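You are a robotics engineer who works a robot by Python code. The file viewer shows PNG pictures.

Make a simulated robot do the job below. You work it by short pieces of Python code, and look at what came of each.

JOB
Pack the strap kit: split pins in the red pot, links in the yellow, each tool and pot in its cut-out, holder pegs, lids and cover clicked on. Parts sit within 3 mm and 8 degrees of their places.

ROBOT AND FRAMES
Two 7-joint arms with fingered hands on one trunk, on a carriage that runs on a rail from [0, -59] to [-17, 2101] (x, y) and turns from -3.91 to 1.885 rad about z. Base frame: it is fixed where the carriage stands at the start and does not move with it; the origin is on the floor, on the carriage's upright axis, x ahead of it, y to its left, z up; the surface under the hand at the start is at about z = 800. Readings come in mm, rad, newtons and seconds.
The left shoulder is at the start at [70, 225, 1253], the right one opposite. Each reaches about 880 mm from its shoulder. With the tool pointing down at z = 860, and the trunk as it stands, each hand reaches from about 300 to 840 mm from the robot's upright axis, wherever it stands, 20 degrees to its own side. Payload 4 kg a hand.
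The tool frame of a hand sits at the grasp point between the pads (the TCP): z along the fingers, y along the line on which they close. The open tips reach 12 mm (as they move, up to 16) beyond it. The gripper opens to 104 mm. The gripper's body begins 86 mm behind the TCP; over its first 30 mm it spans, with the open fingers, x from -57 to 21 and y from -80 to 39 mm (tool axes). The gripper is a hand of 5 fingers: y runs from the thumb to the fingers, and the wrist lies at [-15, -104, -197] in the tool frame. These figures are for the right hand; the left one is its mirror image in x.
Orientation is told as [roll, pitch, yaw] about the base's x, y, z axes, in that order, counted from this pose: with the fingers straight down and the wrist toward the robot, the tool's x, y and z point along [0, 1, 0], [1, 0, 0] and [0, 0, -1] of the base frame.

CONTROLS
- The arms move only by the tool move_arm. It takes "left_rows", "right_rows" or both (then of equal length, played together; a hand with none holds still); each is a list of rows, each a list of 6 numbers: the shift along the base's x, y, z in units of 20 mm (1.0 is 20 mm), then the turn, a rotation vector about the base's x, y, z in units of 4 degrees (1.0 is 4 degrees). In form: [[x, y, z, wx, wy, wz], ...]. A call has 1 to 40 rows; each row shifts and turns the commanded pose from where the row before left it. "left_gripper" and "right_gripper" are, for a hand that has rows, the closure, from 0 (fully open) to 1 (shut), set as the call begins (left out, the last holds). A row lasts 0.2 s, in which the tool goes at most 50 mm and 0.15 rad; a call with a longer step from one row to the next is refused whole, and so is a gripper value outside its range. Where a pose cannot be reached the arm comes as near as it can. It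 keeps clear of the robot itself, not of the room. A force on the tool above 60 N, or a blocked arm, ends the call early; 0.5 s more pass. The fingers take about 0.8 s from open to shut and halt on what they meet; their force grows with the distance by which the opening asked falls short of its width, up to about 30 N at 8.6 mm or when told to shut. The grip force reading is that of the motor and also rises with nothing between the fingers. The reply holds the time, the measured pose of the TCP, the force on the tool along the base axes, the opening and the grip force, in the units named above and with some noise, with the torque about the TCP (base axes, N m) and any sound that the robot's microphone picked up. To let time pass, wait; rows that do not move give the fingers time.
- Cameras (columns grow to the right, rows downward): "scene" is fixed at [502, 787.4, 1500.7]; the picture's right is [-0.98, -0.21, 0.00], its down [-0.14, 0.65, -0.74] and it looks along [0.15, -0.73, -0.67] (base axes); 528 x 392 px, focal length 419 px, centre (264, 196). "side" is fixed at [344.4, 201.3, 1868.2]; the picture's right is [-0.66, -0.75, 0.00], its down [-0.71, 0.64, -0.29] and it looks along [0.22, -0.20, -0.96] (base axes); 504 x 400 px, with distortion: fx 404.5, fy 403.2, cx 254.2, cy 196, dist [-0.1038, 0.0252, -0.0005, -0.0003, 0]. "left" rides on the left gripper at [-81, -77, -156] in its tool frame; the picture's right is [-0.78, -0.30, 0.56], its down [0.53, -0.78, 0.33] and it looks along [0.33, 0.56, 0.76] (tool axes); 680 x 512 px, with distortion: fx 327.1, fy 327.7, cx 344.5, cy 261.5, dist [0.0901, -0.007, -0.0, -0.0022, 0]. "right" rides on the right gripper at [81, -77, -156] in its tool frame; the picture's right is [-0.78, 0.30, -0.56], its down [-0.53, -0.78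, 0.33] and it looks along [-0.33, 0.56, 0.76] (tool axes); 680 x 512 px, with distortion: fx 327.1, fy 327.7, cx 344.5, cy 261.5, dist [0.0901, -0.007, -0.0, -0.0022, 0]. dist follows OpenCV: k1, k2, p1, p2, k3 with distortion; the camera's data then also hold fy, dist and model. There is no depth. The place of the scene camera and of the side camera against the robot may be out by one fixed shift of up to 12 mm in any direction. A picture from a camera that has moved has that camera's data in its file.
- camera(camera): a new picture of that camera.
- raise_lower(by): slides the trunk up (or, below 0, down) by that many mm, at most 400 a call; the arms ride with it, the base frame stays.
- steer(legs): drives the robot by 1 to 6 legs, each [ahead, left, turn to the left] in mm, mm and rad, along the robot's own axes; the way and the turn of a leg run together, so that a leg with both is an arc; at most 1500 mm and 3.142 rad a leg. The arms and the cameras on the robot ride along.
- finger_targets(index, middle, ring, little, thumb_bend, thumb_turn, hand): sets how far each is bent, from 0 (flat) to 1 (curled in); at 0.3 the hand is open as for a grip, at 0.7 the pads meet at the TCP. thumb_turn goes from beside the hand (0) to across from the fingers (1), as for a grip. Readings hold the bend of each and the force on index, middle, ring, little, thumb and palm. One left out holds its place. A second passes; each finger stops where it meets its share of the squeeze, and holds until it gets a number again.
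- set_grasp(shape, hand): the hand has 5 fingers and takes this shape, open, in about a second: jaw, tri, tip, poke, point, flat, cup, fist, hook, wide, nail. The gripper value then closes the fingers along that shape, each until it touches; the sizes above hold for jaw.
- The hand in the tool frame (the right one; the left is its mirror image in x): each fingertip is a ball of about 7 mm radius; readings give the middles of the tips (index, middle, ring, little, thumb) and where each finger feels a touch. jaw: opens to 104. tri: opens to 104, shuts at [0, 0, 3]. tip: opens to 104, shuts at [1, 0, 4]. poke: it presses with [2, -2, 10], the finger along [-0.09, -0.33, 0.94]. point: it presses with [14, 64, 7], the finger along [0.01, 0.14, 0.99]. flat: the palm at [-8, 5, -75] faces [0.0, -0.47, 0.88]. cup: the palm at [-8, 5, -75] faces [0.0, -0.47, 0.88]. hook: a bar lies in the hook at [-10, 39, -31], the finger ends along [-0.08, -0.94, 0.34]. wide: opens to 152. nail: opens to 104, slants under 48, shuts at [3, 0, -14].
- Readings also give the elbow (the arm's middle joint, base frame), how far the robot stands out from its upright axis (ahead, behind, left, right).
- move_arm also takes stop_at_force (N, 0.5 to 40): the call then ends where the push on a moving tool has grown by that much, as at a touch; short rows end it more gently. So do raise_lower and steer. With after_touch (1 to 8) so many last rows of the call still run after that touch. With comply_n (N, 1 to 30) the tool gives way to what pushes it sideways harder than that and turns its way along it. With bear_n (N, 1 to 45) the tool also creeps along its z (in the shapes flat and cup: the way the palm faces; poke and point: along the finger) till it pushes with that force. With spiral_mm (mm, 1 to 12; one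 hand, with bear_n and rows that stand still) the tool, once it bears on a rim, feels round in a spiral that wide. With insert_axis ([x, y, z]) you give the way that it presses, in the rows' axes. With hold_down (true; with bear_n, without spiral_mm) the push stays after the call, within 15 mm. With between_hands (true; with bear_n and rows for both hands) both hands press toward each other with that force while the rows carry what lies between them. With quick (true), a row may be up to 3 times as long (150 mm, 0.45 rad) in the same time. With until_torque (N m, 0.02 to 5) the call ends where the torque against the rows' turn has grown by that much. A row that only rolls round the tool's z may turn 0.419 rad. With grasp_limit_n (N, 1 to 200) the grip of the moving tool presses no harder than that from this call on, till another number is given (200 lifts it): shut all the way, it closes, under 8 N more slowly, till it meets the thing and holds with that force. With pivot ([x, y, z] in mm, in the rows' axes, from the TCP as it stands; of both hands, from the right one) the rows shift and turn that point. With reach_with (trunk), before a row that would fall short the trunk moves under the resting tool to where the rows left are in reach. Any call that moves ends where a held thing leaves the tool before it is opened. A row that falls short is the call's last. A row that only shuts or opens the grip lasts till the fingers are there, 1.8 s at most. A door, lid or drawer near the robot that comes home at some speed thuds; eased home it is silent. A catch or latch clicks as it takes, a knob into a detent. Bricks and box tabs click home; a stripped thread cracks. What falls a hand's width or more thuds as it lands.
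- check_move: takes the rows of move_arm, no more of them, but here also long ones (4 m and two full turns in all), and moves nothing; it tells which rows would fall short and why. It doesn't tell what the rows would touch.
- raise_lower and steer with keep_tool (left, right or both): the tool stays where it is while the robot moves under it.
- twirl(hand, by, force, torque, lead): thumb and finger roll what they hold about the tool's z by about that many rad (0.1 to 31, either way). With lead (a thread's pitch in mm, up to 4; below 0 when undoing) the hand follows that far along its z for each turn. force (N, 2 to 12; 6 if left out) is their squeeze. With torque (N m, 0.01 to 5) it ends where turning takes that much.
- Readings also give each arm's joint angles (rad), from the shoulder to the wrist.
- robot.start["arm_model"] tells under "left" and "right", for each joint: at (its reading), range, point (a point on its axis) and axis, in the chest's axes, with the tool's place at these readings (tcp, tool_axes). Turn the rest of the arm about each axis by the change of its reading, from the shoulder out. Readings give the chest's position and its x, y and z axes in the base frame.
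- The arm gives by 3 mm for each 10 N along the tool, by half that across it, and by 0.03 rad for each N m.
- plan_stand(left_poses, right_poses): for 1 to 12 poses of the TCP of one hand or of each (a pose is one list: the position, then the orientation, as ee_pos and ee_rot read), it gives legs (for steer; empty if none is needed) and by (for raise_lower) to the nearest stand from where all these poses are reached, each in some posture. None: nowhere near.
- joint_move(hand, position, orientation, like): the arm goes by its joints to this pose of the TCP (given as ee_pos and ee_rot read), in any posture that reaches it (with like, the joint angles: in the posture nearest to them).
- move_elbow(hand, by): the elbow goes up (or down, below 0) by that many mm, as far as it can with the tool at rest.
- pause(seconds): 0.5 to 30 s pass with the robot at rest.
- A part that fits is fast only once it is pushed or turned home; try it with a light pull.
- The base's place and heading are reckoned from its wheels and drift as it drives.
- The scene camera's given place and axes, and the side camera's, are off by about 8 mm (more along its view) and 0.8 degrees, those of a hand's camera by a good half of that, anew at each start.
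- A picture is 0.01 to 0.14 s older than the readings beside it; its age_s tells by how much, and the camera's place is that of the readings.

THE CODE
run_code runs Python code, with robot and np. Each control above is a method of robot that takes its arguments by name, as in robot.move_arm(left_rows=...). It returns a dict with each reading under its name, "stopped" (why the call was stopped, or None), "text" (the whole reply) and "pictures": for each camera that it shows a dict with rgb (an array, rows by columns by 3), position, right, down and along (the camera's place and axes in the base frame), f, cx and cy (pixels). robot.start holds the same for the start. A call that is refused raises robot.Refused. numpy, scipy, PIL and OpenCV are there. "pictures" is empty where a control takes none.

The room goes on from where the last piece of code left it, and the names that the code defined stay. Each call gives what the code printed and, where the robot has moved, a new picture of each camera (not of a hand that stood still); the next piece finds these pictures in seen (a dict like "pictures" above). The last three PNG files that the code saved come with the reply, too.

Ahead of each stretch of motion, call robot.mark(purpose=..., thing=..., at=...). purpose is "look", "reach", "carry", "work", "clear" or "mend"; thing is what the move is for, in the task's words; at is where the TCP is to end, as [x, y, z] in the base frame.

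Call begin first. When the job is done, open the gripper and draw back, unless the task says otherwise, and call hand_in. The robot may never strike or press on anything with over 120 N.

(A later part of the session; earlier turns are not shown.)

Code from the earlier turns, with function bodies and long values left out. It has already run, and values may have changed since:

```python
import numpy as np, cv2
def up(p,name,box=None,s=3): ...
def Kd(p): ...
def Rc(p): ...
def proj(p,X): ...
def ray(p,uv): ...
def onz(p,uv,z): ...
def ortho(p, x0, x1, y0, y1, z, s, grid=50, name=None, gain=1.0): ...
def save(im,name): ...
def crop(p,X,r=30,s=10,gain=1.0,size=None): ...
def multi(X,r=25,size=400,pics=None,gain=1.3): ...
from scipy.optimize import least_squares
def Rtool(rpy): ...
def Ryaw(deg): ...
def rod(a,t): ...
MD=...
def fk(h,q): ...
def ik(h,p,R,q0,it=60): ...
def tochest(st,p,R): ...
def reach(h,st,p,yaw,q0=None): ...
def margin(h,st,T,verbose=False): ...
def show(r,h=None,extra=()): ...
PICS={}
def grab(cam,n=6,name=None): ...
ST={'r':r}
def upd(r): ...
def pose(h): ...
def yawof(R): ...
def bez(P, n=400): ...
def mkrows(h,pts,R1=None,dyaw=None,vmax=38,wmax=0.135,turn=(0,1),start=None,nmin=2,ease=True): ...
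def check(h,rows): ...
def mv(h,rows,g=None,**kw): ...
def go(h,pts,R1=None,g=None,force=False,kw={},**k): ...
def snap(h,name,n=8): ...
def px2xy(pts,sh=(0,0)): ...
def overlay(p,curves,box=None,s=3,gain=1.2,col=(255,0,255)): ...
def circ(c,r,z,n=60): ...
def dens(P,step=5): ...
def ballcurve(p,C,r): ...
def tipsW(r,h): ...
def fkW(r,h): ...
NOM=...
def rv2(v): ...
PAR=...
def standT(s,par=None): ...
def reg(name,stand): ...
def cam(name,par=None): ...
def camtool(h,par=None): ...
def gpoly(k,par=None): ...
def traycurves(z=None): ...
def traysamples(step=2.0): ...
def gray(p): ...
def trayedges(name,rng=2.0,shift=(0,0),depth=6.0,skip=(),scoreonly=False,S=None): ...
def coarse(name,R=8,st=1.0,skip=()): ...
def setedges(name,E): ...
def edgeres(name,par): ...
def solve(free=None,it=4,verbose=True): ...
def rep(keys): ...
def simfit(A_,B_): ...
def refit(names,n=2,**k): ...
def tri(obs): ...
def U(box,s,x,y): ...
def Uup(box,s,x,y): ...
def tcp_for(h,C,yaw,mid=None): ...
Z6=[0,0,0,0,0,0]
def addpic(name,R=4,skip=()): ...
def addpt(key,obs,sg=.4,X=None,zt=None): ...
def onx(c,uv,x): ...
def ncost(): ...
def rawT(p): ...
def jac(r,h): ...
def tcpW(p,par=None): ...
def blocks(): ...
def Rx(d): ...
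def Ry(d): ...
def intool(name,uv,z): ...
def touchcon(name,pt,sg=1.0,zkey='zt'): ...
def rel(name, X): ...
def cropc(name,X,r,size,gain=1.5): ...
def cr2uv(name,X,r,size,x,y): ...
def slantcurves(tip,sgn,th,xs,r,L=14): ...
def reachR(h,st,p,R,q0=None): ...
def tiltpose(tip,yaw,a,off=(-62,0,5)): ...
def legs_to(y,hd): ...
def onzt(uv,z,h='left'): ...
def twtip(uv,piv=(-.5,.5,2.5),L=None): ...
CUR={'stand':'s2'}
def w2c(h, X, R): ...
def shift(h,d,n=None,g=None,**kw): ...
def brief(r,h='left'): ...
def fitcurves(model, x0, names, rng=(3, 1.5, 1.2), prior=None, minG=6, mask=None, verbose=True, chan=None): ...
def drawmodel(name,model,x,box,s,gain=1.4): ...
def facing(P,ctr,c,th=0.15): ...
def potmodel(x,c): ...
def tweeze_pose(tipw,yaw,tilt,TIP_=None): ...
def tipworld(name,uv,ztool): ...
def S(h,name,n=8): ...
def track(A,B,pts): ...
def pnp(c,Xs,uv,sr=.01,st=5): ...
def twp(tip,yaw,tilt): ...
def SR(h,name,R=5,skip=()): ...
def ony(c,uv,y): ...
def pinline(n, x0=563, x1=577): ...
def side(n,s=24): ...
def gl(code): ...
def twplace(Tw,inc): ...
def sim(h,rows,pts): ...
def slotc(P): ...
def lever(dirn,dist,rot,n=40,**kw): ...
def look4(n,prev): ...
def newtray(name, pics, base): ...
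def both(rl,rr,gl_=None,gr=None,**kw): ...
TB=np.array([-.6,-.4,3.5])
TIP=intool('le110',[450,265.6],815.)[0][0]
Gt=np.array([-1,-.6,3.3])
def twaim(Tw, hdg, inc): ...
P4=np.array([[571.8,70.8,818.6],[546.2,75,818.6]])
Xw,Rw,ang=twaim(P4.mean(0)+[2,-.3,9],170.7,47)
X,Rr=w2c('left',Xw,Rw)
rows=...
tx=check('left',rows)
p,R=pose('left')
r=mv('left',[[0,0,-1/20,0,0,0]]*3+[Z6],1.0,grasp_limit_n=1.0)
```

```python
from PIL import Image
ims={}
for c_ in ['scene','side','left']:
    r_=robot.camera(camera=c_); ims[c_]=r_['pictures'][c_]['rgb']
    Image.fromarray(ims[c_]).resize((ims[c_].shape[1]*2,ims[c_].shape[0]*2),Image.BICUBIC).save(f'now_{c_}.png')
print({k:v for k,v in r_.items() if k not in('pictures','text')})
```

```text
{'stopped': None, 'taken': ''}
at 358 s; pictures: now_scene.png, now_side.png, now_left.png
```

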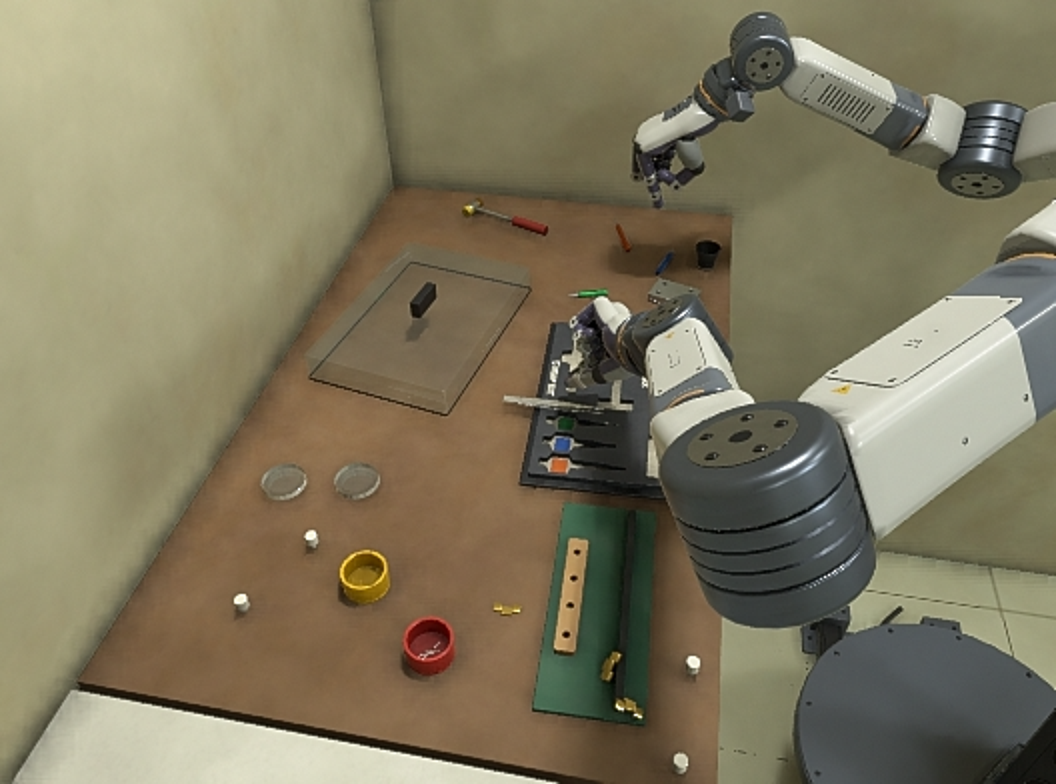

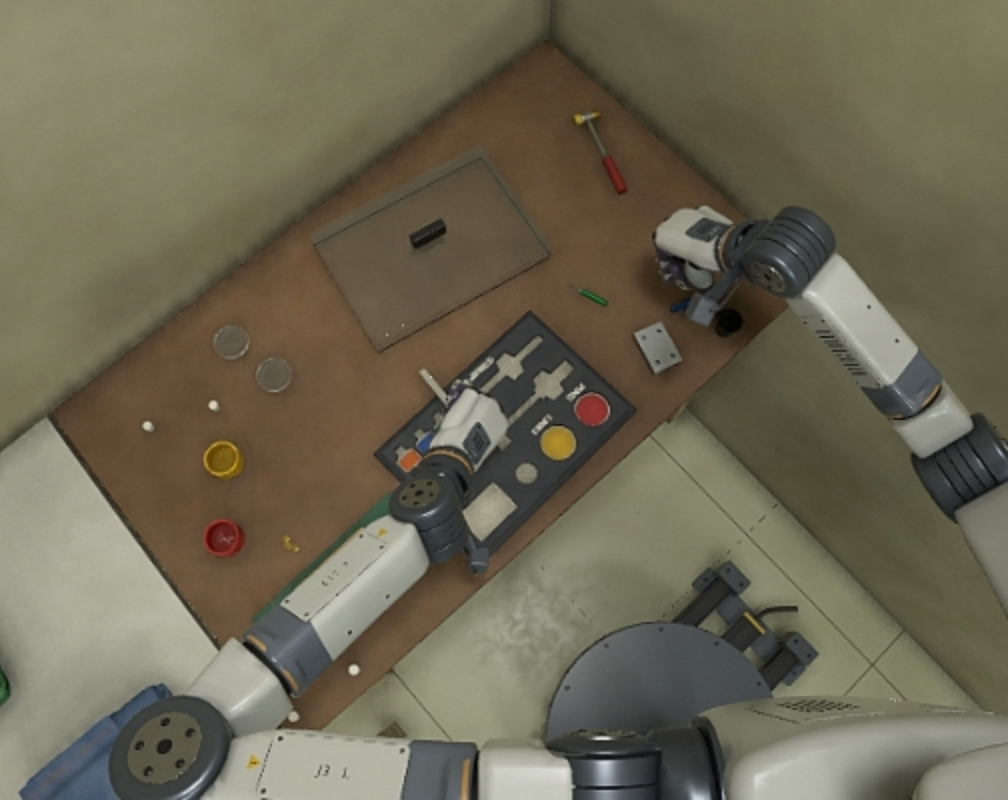

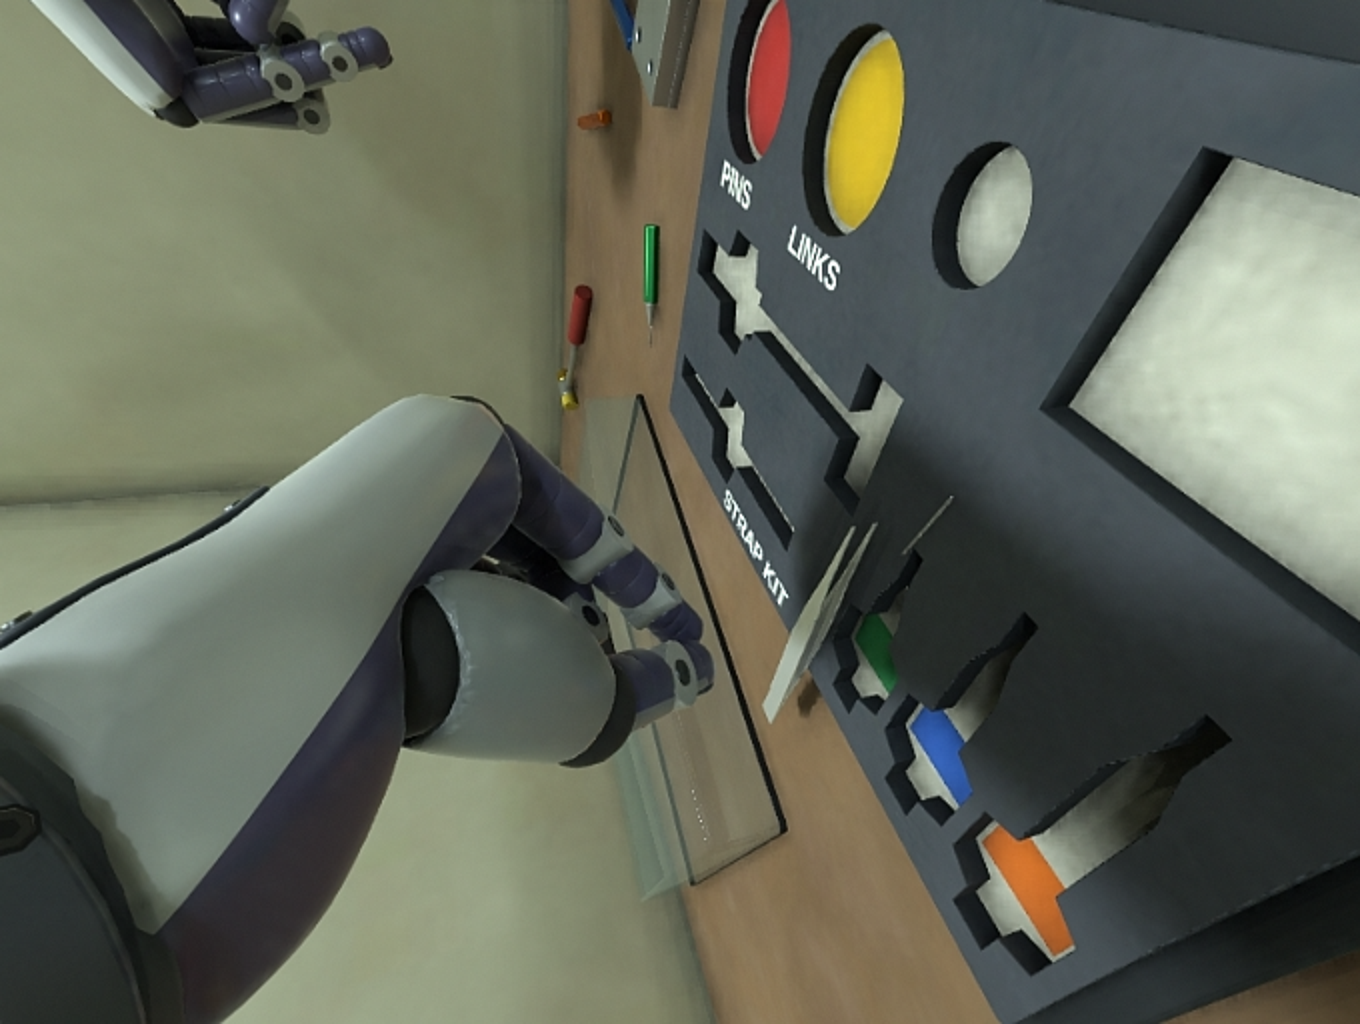

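```python
print(gpoly('tw').round(1)); print({k:np.round(v,2).tolist() for k,v in PAR.items() if not k.startswith('n_') and not k.startswith('p_')})
print(TIP,Gt,TB,P4)
for n in ['le112','sc7','si7']: print(n,PICS[n]['stand'],PAR.get('n_'+n))
save(overlay(cam('le112'),traycurves(),(360,230,500,380),8,1.3),'a.png')
a=cropc('sc7',[640,52,820],45,900); b=cropc('si7',[660,52,820],45,900)
save(np.hstack([a,b]),'b.png')
```

```text
[[ 622.    22.9]
 [ 623.7  -29.5]
 [ 636.9  -32.8]
 [ 638.   -53. ]
 [ 624.6  -57.5]
 [ 626.4 -105.2]
 [ 614.5 -105.2]
 [ 613.   -57.9]
 [ 599.7  -54.3]
 [ 599.1  -34.1]
 [ 612.1  -29.8]
 [ 610.4   22.8]]
{'m_left': [-5.06, -2.41, 1.63, 0.0, -0.0, -0.01], 'm_right': [1.18, 1.85, 1.53, 0.0, 0.0, -0.0], 'm_scene': [-2.64, 1.9, 7.06, 0.0, -0.01, -0.01], 'm_side': [-0.14, 0.11, -2.04, -0.0, 0.0, 0.01], 'zf': [818.01], 's0': [1.05, -1.51, -0.0], 's1': [0.0, -0.0, 0.0], 'zt': [802.47], 'poly_or': [635.26, 150.89, 635.7, 139.25, 626.4, 138.98, 622.56, 130.28, 602.41, 129.64, 598.62, 138.21, 562.78, 137.09, 548.74, 140.4, 536.98, 139.87, 536.82, 144.49, 547.78, 144.15, 561.69, 148.67, 598.0, 149.83, 601.7, 158.67, 621.7, 159.16, 626.0, 150.73], 'poly_bl': [638.37, 117.3, 638.9, 105.35, 627.52, 104.99, 623.64, 96.29, 603.65, 95.7, 599.36, 104.22, 578.05, 103.55, 563.86, 106.88, 552.05, 106.36, 552.05, 110.67, 562.78, 110.84, 577.33, 115.15, 599.04, 115.88, 602.76, 124.63, 622.88, 125.2, 627.06, 116.71], 'poly_gr': [639.45, 82.72, 639.98, 71.27, 628.61, 70.89, 624.82, 62.27, 604.84, 61.74, 600.39, 70.27, 592.93, 70.1, 578.69, 73.46, 567.5, 72.23, 566.68, 76.04, 578.27, 77.25, 592.39, 81.66, 600.21, 82.0, 603.95, 90.61, 624.04, 91.23, 628.13, 82.81], 'poly_ha': [580.82, 46.8, 581.44, 27.71, 565.02, 27.31, 567.4, -43.43, 571.41, -43.24, 572.0, -49.16, 583.78,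 -52.8, 583.93, -72.8, 572.88, -77.12, 573.48, -106.65, 555.08, -107.24, 554.07, -77.77, 542.25, -74.12, 541.63, -54.26, 552.15, -49.85, 553.81, -44.14, 557.23, -43.57, 555.02, 26.95, 538.38, 26.33, 537.79, 45.45], 'poly_tw': [621.99, 22.92, 623.73, -29.5, 636.95, -32.79, 638.02, -52.96, 624.61, -57.53, 626.4, -105.21, 614.54, -105.17, 613.0, -57.89, 599.69, -54.27, 599.14, -34.15, 612.1, -29.85, 610.42, 22.78], 'poly_ho': [513.47, 148.39, 515.58, 81.99, 468.77, 80.57, 466.57, 146.88], 'circ_lo': [493.31, 42.53, 14.11], 'circ_ye': [495.39, -17.5, 24.16], 'circ_re': [497.59, -83.55, 24.1], 'eb': [0.17, -0.04, 0.01, -0.02], 'o_left': [0.47, -0.02, -0.66, -0.0, 0.0, 0.0], 'o_right': [0.24, 0.05, -0.8, -0.0, 0.0, -0.0], 'j_left': [0.01, 0.0, 0.0, -0.0, -0.0, -0.0, -0.0], 'j_right': [0.0, -0.0, -0.0, 0.0, 0.0, 0.0, -0.0], 's2': [0.52, 0.14, 0.0], 'T1': [7.16, 11.33, -0.03], 'T2': [7.55, 10.5, -0.03]}
[-70.3  -2.3   8.1] [-1.  -0.6  3.3] [-0.6 -0.4  3.5] [[571.8  70.8 818.6]
 [546.2  75.  818.6]]
le112 T2 [-1.10625812e+00 -2.61847559e-01  8.26127939e-02 -4.24135382e-04
  3.44524133e-03 -4.35030791e-03]
sc7 s2 None
si7 s2 None
at 358 s; pictures: a.png, b.png
```

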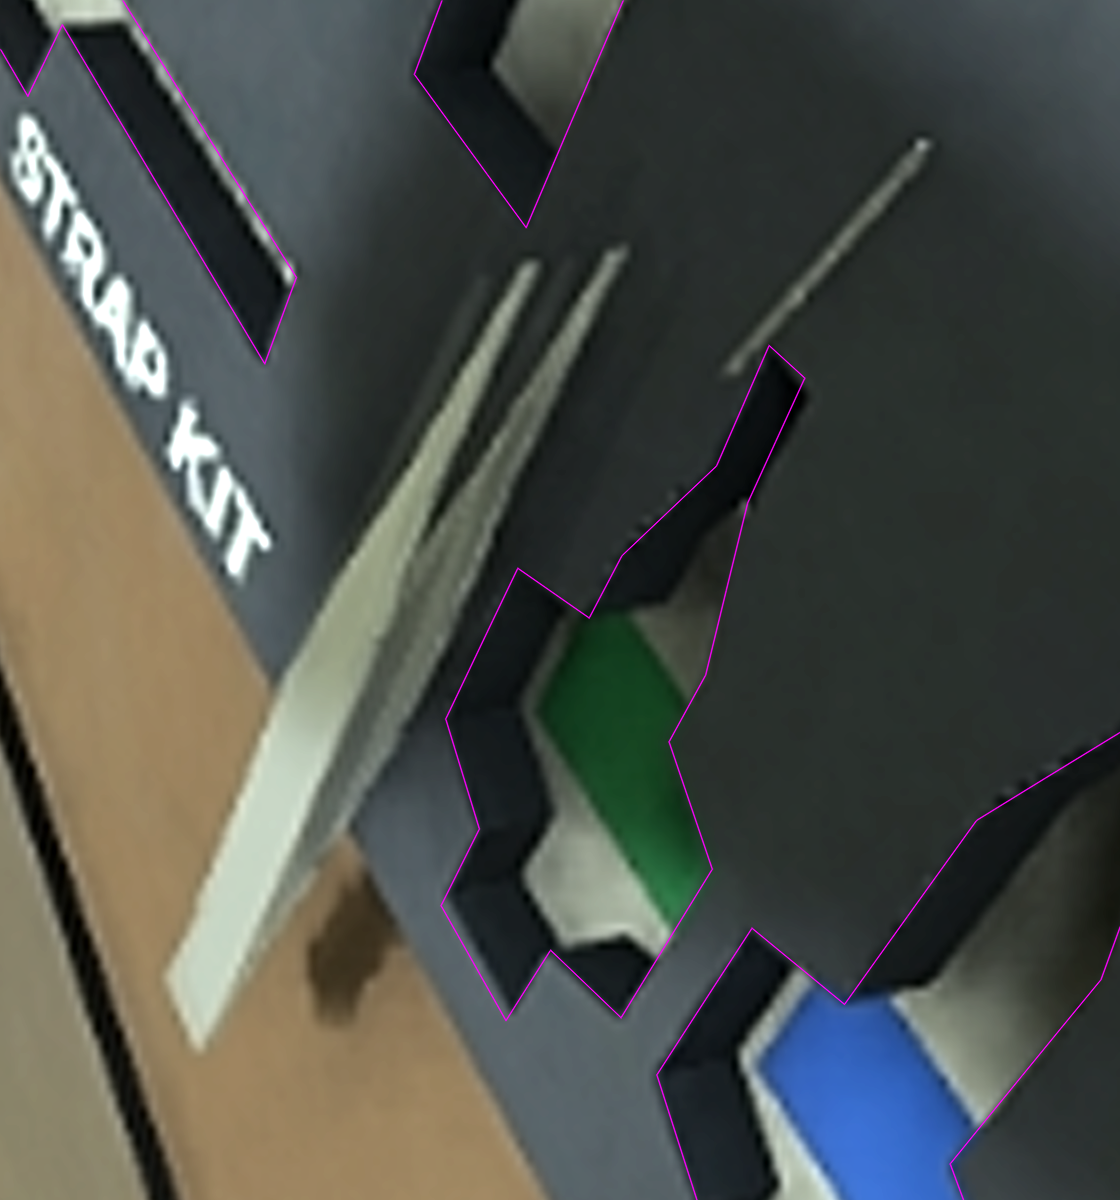

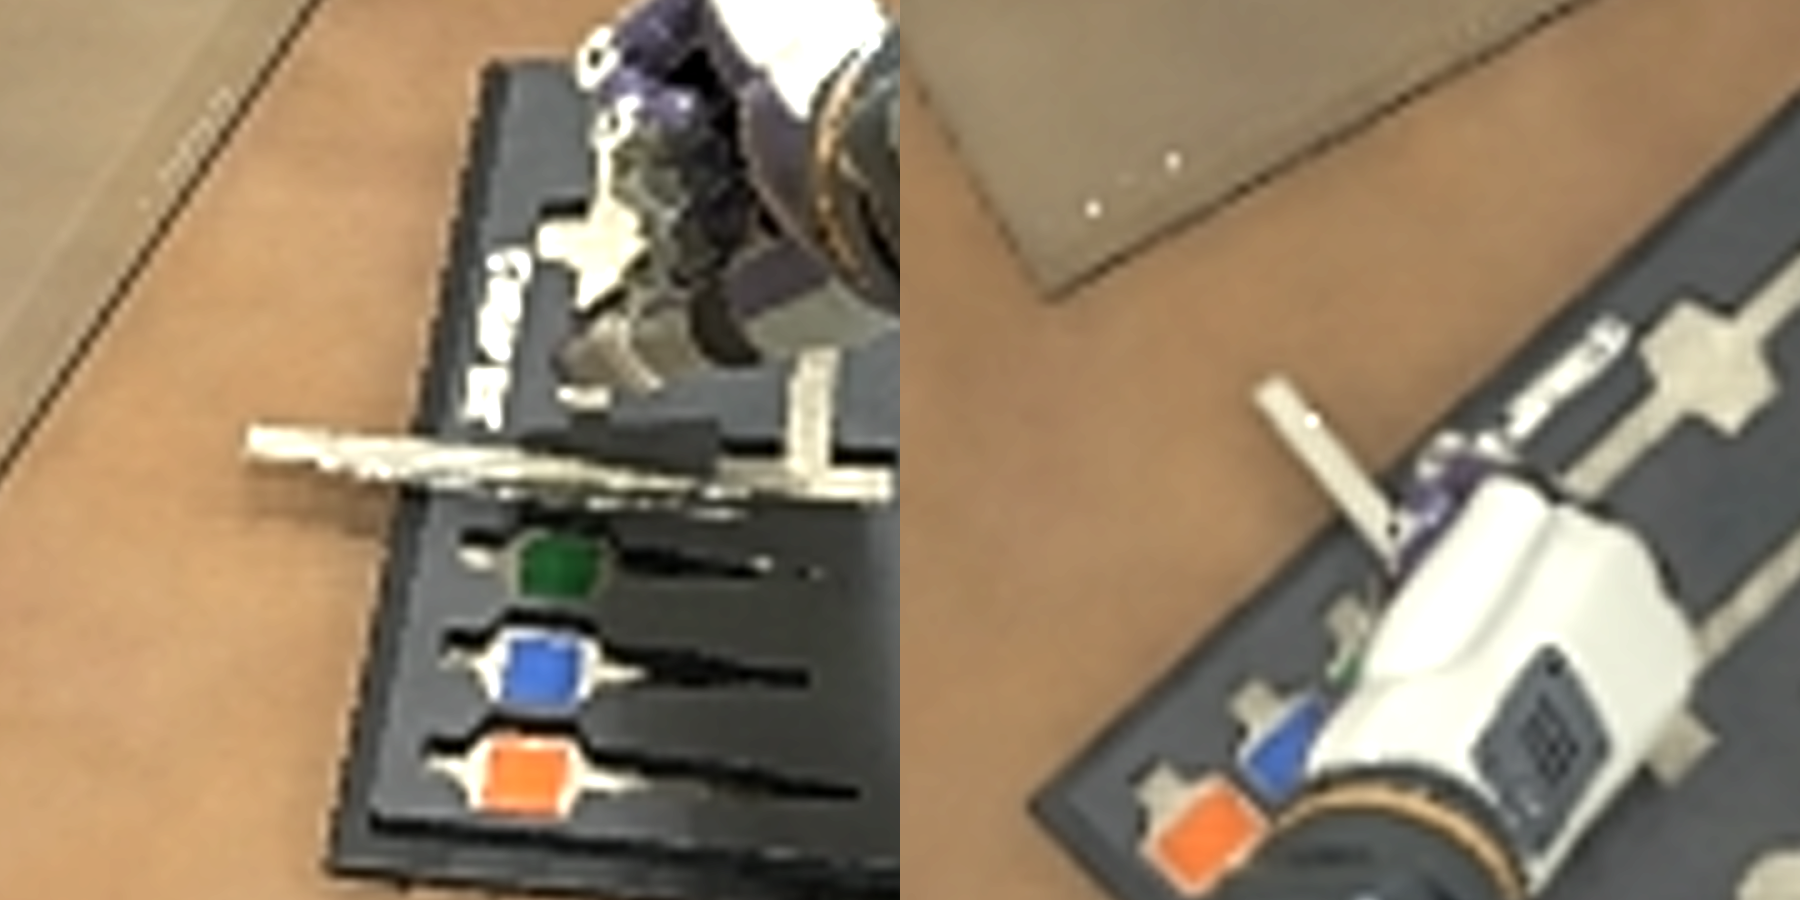

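```python
def f2f(X,a,b):
    Ra,ta=standT(a); Rb,tb=standT(b); return (np.asarray(X,float)-ta)@Ra@Rb.T+tb
def camF(name,frame):
    c=cam(name); a=PICS[name]['stand'] if PICS[name]['cam'] in NOM else 's2'
    Ra,ta=standT(a); Rb,tb=standT(frame); M=Rb@Ra.T
    c['position']=f2f(c['position'],a,frame)
    for k in ('right','down','along'): c[k]=M@c[k]
    return c
def triF(obs,frame):
    L=[(camF(n,frame),uv) for n,uv in obs.items()]
    X0=onz(L[0][0],L[0][1],815.)
    s=least_squares(lambda X:np.concatenate([np.ravel(proj(c,X))-np.array(uv) for c,uv in L]),X0)
    return s.x.round(1),s.fun.round(1)
u1=np.ravel(proj(cam('sc7'),[640,52,820]))+[-20.3,-1.0]; u2=np.ravel(proj(cam('si7'),[660,52,820]))+[-8.2,-6.7]
print(triF({'le112':(382.9,356.9),'sc7':u1,'si7':u2},'T2'))
c=cam('le112'); print(c['position'])
for z in (820,822,824,826): print(z,onz(c,[(380.75,352.25),(385,361.5)],z).round(1).tolist())
for z in (818.5,820,821.5): print(z,'low',onz(c,[(437.5,260.6)],z).round(1).tolist(),'up',onz(c,[(426.6,262.5)],z+7.5).round(1).tolist())
a=overlay(camF('sc7','T2'),traycurves(),(240,160,340,250),9,1.2); save(a,'a.png')
a=overlay(camF('si7','T2'),traycurves(),(180,150,280,250),9,1.2); save(a,'b.png')
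```

```text
(array([695.2,  49.8, 819.4]), array([-0.1, -0.2, -0.2,  0.2, -0.4,  0.3]))
[448.37549453 164.81302568 934.01200077]
820 [[694.0, 46.1, 820.0], [693.6, 55.1, 820.0]]
822 [[689.7, 48.2, 822.0], [689.3, 57.0, 822.0]]
824 [[685.4, 50.3, 824.0], [685.0, 58.9, 824.0]]
826 [[681.0, 52.4, 826.0], [680.7, 60.8, 826.0]]
818.5 low [572.9, 56.8, 818.5] up [573.1, 57.0, 826.0]
820 low [571.3, 58.2, 820.0] up [571.4, 58.5, 827.5]
821.5 low [569.7, 59.6, 821.5] up [569.6, 59.9, 829.0]
at 358 s; pictures: a.png, b.png
```

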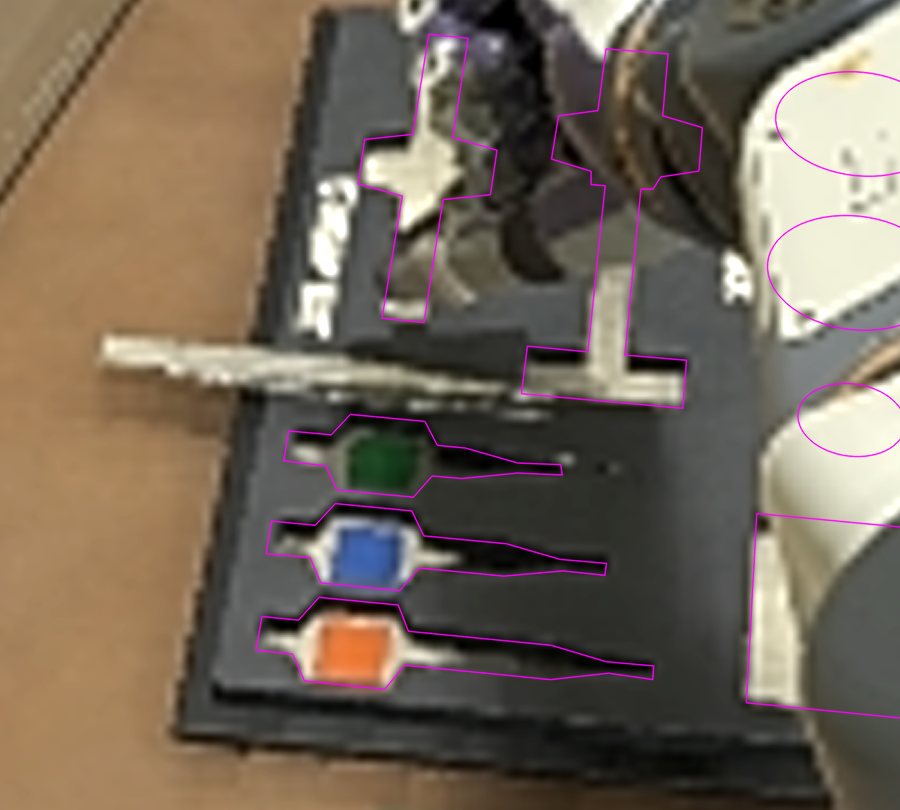

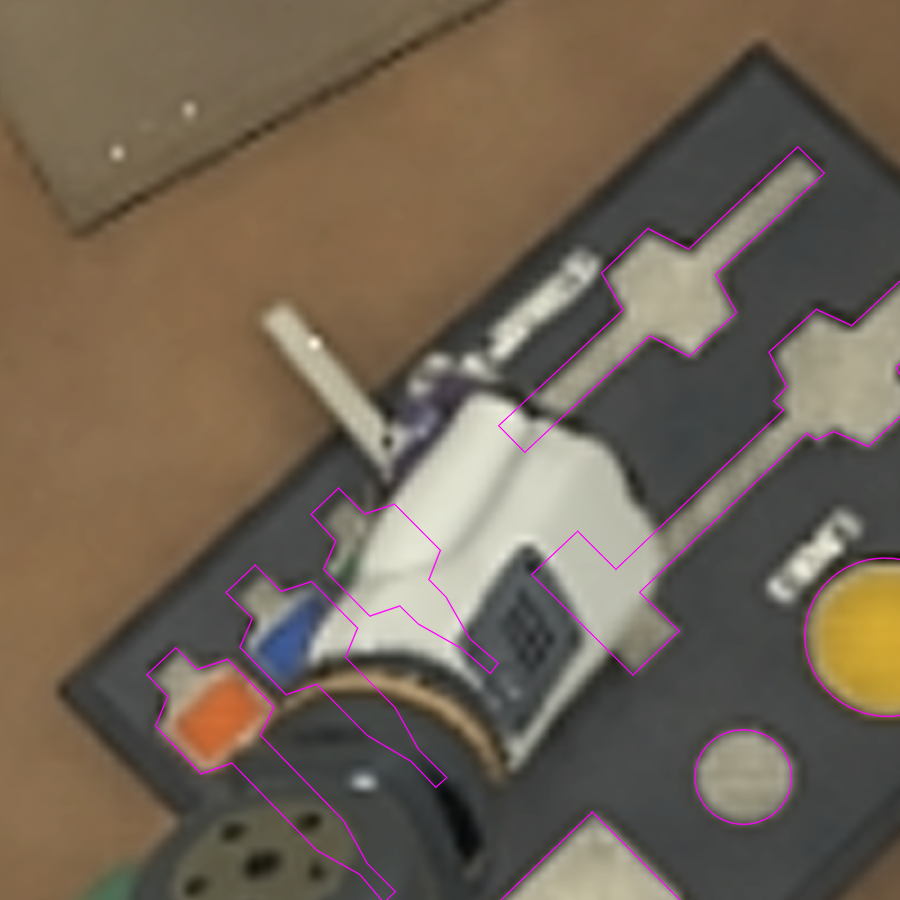

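```python
CUR['stand']='T2'
rear=np.array([694.7,50.2,819.4]); ua=np.array([np.cos(np.radians(-3.7)),np.sin(np.radians(-3.7)),0]); na=np.array([-ua[1],ua[0],0])
Pc=rear-12*ua; TH=50
Rf=Ryaw(-93.7)@Rx(-TH); print(Rf.round(2))
dop=14.; A_=Pc+na*7.2; A_[2]=811.
Cc=A_+Rf[:,1]*dop
print('C',Cc)
hov=Cc+np.array([0,0,22])+na*14
for nm,C_ in [('hov',hov),('tgt',Cc)]:
    X,R_=w2c('left',C_-Rf@TB,Rf); rows=mkrows('left',[X],R_); print(nm,X.round(1),len(rows),check('left',rows))
    r=ST['r']; C=np.array(r['chest axes']).T; c=np.array(r['chest position'])
    q,ep,er,pts=ik('left',C.T@(X-c),C.T@R_,r['left_joint angles']); print(q.round(2),ep,er); print((pts@C.T+c).round())
print(MD['left']['rng'].round(2).tolist(),r['left_joint angles'],r['left_elbow'])
```

```text
[[ 1.   -0.04 -0.05]
 [-0.06 -0.64 -0.76]
 [ 0.    0.77 -0.64]]
C [682.60891725  49.17911102 821.7246222 ]
hov [674.2  71.3 843.6] 10 every row is in reach
left fingertips at the last pose, as now bent (base frame): [[672.0, 64.0, 845.0], [684.0, 111.0, 872.0], [700.0, 119.0, 875.0], [712.0, 123.0, 878.0], [673.0, 73.0, 836.0]]
[ 0.26  1.07 -0.56  1.09 -0.18  1.12  1.13] 0.015704107183900605 2.133223413387275e-05
[[ 154.  180. 1191.]
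 [ 200.  233. 1191.]
 [ 268.  292. 1144.]
 [ 439.  414. 1030.]
 [ 526.  386.  981.]
 [ 699.  289.  890.]
 [ 696.  234.  887.]]
tgt [673.4  57.3 821.5] 10 every row is in reach
left fingertips at the last pose, as now bent (base frame): [[671.0, 50.0, 823.0], [683.0, 97.0, 850.0], [700.0, 104.0, 853.0], [711.0, 109.0, 856.0], [672.0, 59.0, 814.0]]
[ 0.41  1.07 -0.83  1.02 -0.02  1.12  1.01] 0.01894681987530094 2.5194676176326566e-05
[[ 154.  180. 1191.]
 [ 200.  233. 1191.]
 [ 273.  287. 1146.]
 [ 453.  398. 1035.]
 [ 537.  371.  979.]
 [ 698.  275.  868.]
 [ 696.  220.  865.]]
[[-1.15, 2.97], [-0.4, 2.57], [-2.57, 2.57], [0.03, 2.51], [-2.86, 2.86], [-2.01, 2.01], [-3.0, 3.0]] [-0.007, 1.494, -0.532, 2.22, 0.218, -0.525, 0.211] [437.5, 478.6, 1154.0]
at 358 s; pictures: scene, side
```

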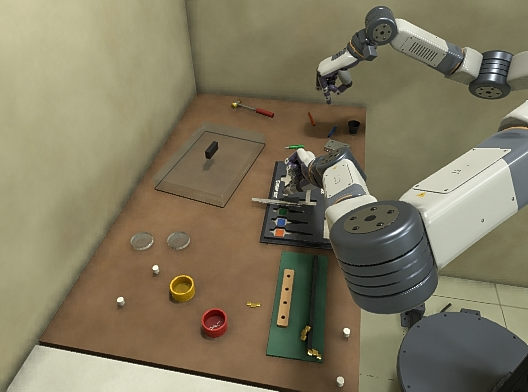

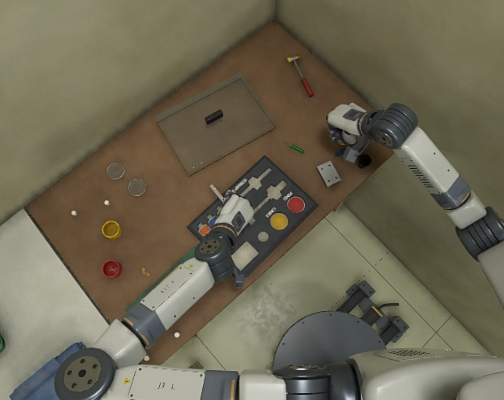

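```python
X,R_=w2c('left',hov-Rf@TB,Rf)
robot.mark(purpose='mend',thing='tweezers',at=X.tolist())
r=go('left',[[665,78,885],X],R_,g=1-14/104,kw=dict(grasp_limit_n=5),turn=(0,.85))
brief(r); SR('left','le113')
c=cam('le113'); t,R=tcpW(PICS['le113']); print(t+R@TB,hov)
def twmodel(rear,ua,z0=0):
    na=np.array([-ua[1],ua[0],0]); return [np.array([rear-60*ua+4.6*na,rear+4.6*na,rear-4.6*na,rear-60*ua-4.6*na])]
save(overlay(c,traycurves()+twmodel(rear,ua),(260,180,520,420),4.5,1.3),'a.png')
```

```text
361.1 stop None | pos [673.1, 70.0, 845.2] w 11.1 g 0.1 ff [0.1, 0.0, 0.1] dist 27.7 tips [0.1, 13.3, 4.0] [-0.5, -14.4, 3.6] F [0.1, -0.3, -0.9] touch None {}
le113 coarse [48.4  0.  -0.5] 398
le113 coarse [48.2  0.   0. ] 398
le113 [-0.2466 -0.2546 -0.8213  0.0011  0.0033 -0.0025]
[682.18596143  61.97058085 844.31955602] [683.51236956  63.14992968 843.7246222 ]
at 361 s; pictures: scene, left, side, a.png
```

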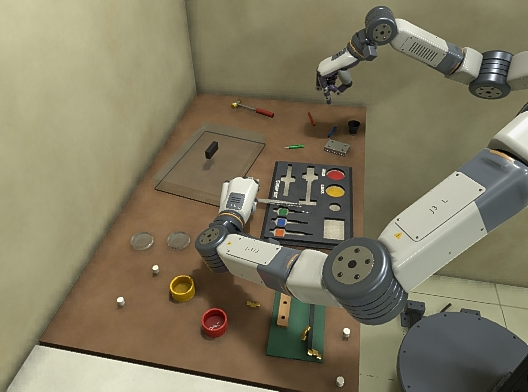

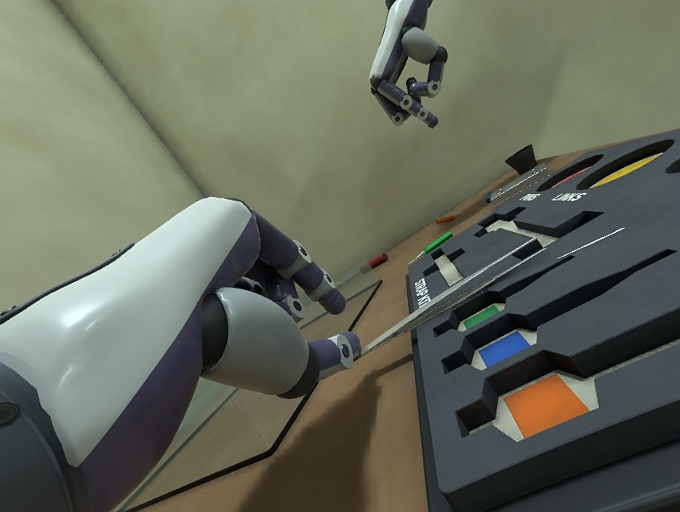

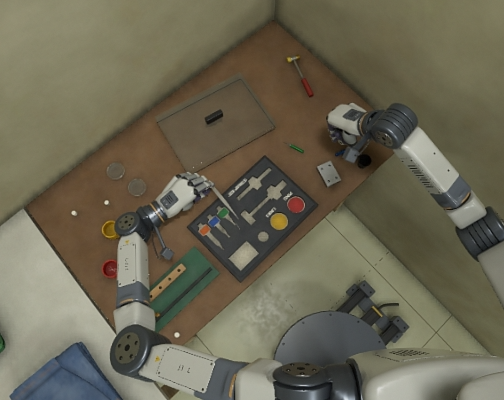

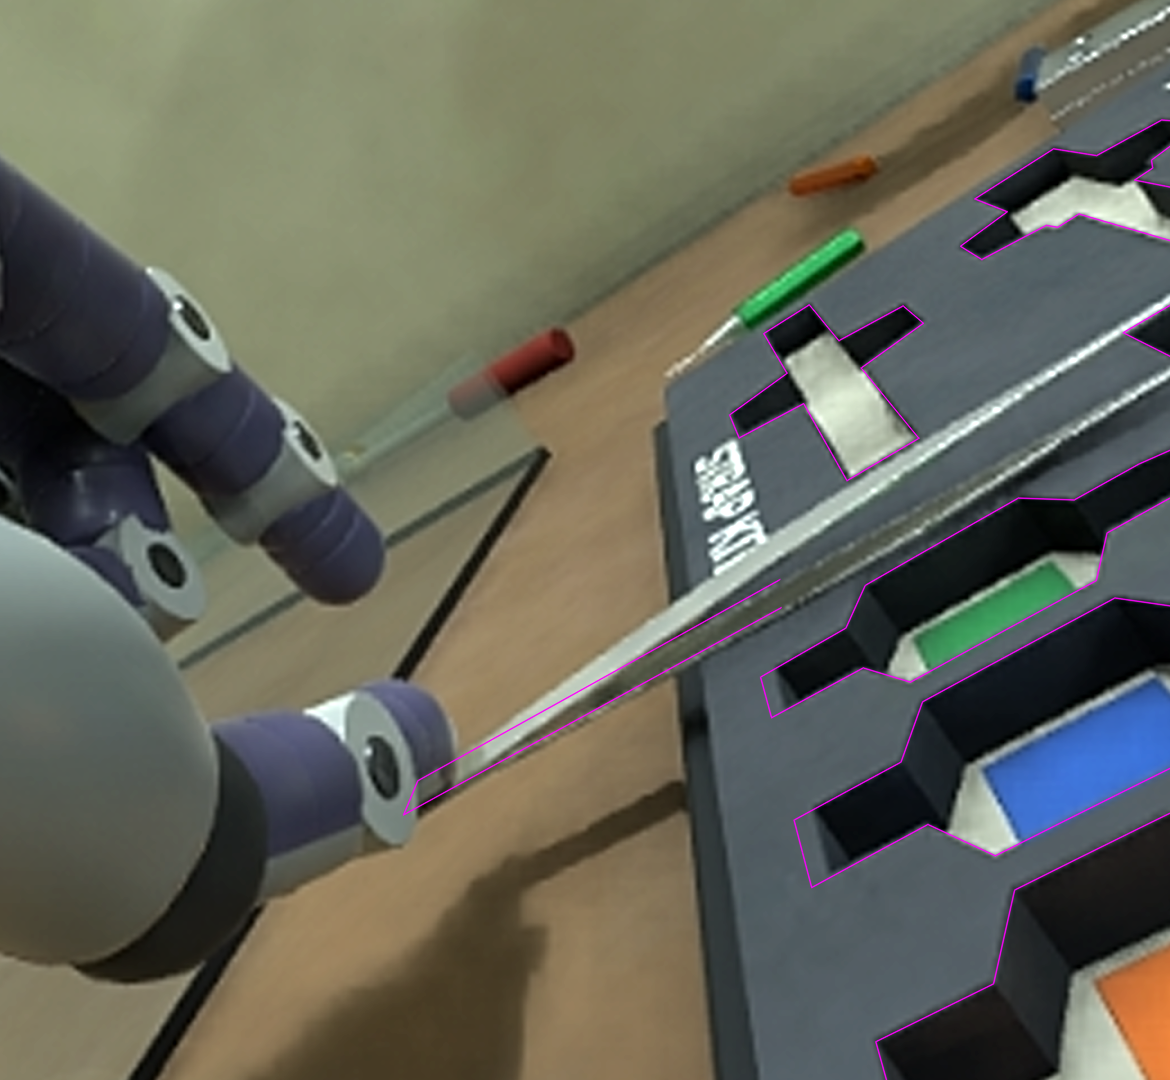

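```python
def cmdT(name,X,off):
    # command position that brings tool point `off` to frame point X, relative to picture `name`, same orientation
    t,R=tcpW(PICS[name]); return rel(name,np.asarray(X)-R@off)
p1=cmdT('le113',Cc+na*6+[0,0,3],TB); p2=cmdT('le113',Cc+na*5+[0,0,-.3],TB); p3=cmdT('le113',Cc+na*1.0,TB)
robot.mark(purpose='mend',thing='tweezers',at=p3.tolist())
p0,_=pose('left')
rows=[list(np.r_[d/20,0,0,0]) for d in [(p1-p0)*.4,(p1-p0)*.35,(p1-p0)*.25,(p2-p1)*.6,(p2-p1)*.4,(p3-p2)*.6,(p3-p2)*.4]]
r=mv('left',rows,stop_at_force=2.5); brief(r); SR('left','le114')
c=cam('le114'); t,R=tcpW(PICS['le114']); print(t+R@TB,Cc)
save(overlay(c,traycurves()+twmodel(rear,ua),(280,230,440,400),7,1.5),'a.png')
```

```text
363.1 stop None | pos [674.1, 59.5, 822.0] w 13.0 g 0.2 ff [0.1, 0.0, 0.7] dist 27.7 tips [0.1, 13.3, 4.0] [-0.1, -14.4, 2.8] F [-0.5, -0.6, 0.8] touch [None, None, None, None, [-4.2, -18.3, 11.6]] {}
le114 coarse [37.4  0.   0.5] 378
le114 coarse [37.8  0.   0.5] 379
le114 [-0.2178 -0.3726 -0.6268  0.0014  0.0044 -0.0016]
[682.97160466  51.41020311 821.17411824] [682.60891725  49.17911102 821.7246222 ]
at 363 s; pictures: scene, left, side, a.png
```

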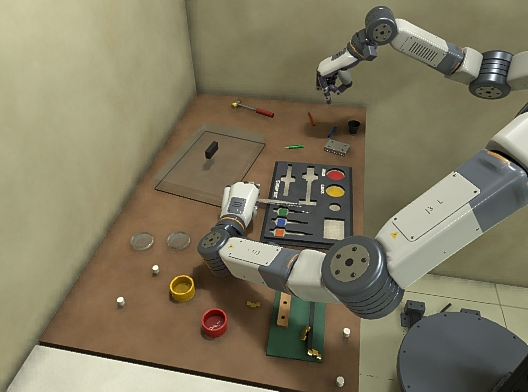

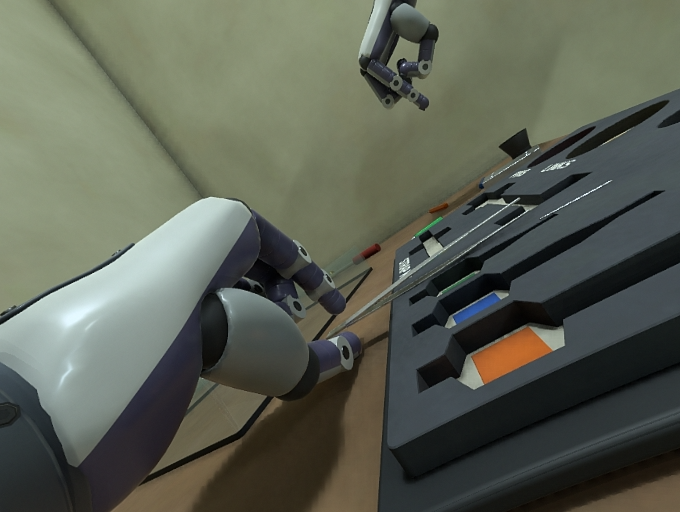

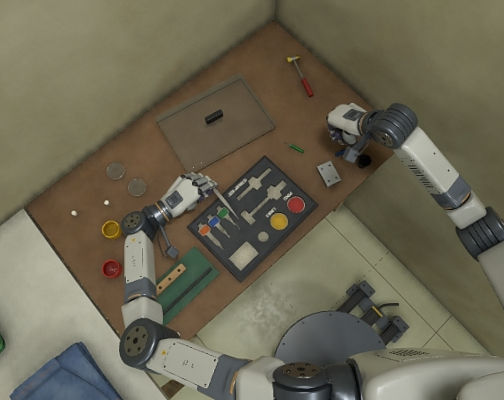

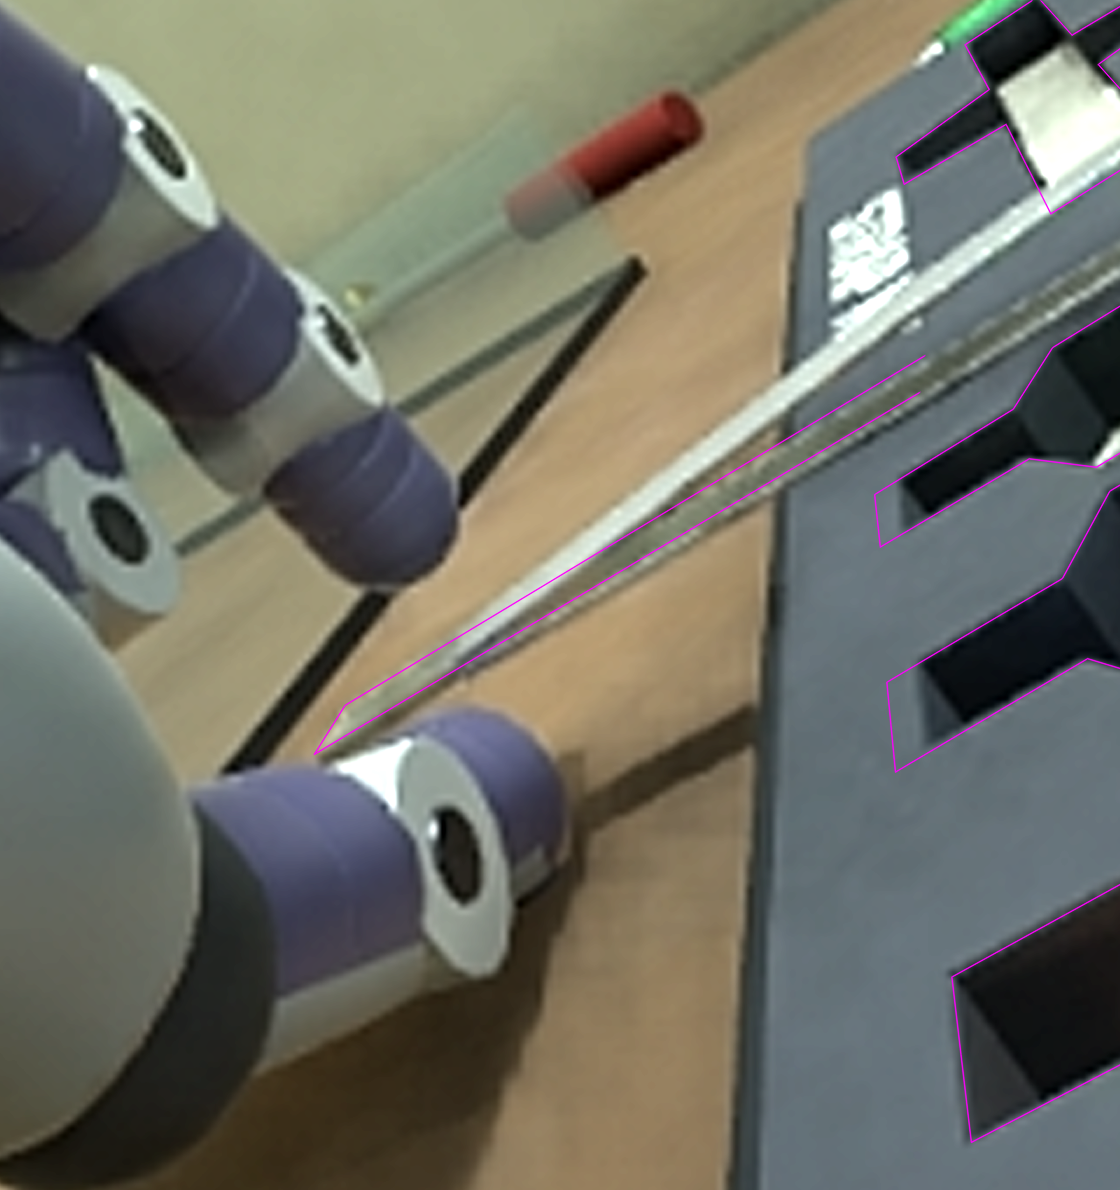

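```python
p0,_=pose('left'); robot.mark(purpose='mend',thing='tweezers',at=(p0+[0,-2.6,.5]).tolist())
r=shift('left',[0,-2.6,.5],n=2); brief(r)
r=mv('left',[Z6],1.0,grasp_limit_n=6); brief(r); SR('left','le115')
c=cam('le115'); t,R=tcpW(PICS['le115']); print(t+R@TB,Cc)
save(overlay(c,[],(280,170,580,400),4.5,1.5),'a.png')
```

```text
363.7 stop None | pos [673.8, 56.5, 820.9] w 13.6 g 0.1 ff [0.0, 0.1, 0.7] dist 27.7 tips [0.1, 13.3, 4.0] [-0.1, -14.4, 2.8] F [0.2, 0.4, 0.5] touch [None, None, None, None, [-4.8, -18.2, 12.0]] {}
364.9 stop None | pos [673.7, 56.3, 820.8] w 0.0 g 6.4 ff [5.2, 0.0, 5.0] dist 13.8 tips [-1.7, 4.1, 3.3] [0.0, -9.6, 2.3] F [-0.25, -0.21, 0.13] touch [[-2.4, -0.8, 4.4], None, None, None, [0.1, -3.1, 3.0]] {}
le115 coarse [28.4  1.5  1.5] 356
le115 coarse [32.4  0.   0.5] 355
le115 [-0.4616 -0.1709  0.0765  0.0009  0.004  -0.002 ]
[682.67375214  47.90309582 821.43040984] [682.60891725  49.17911102 821.7246222 ]
at 365 s; pictures: scene, left, side, a.png
```

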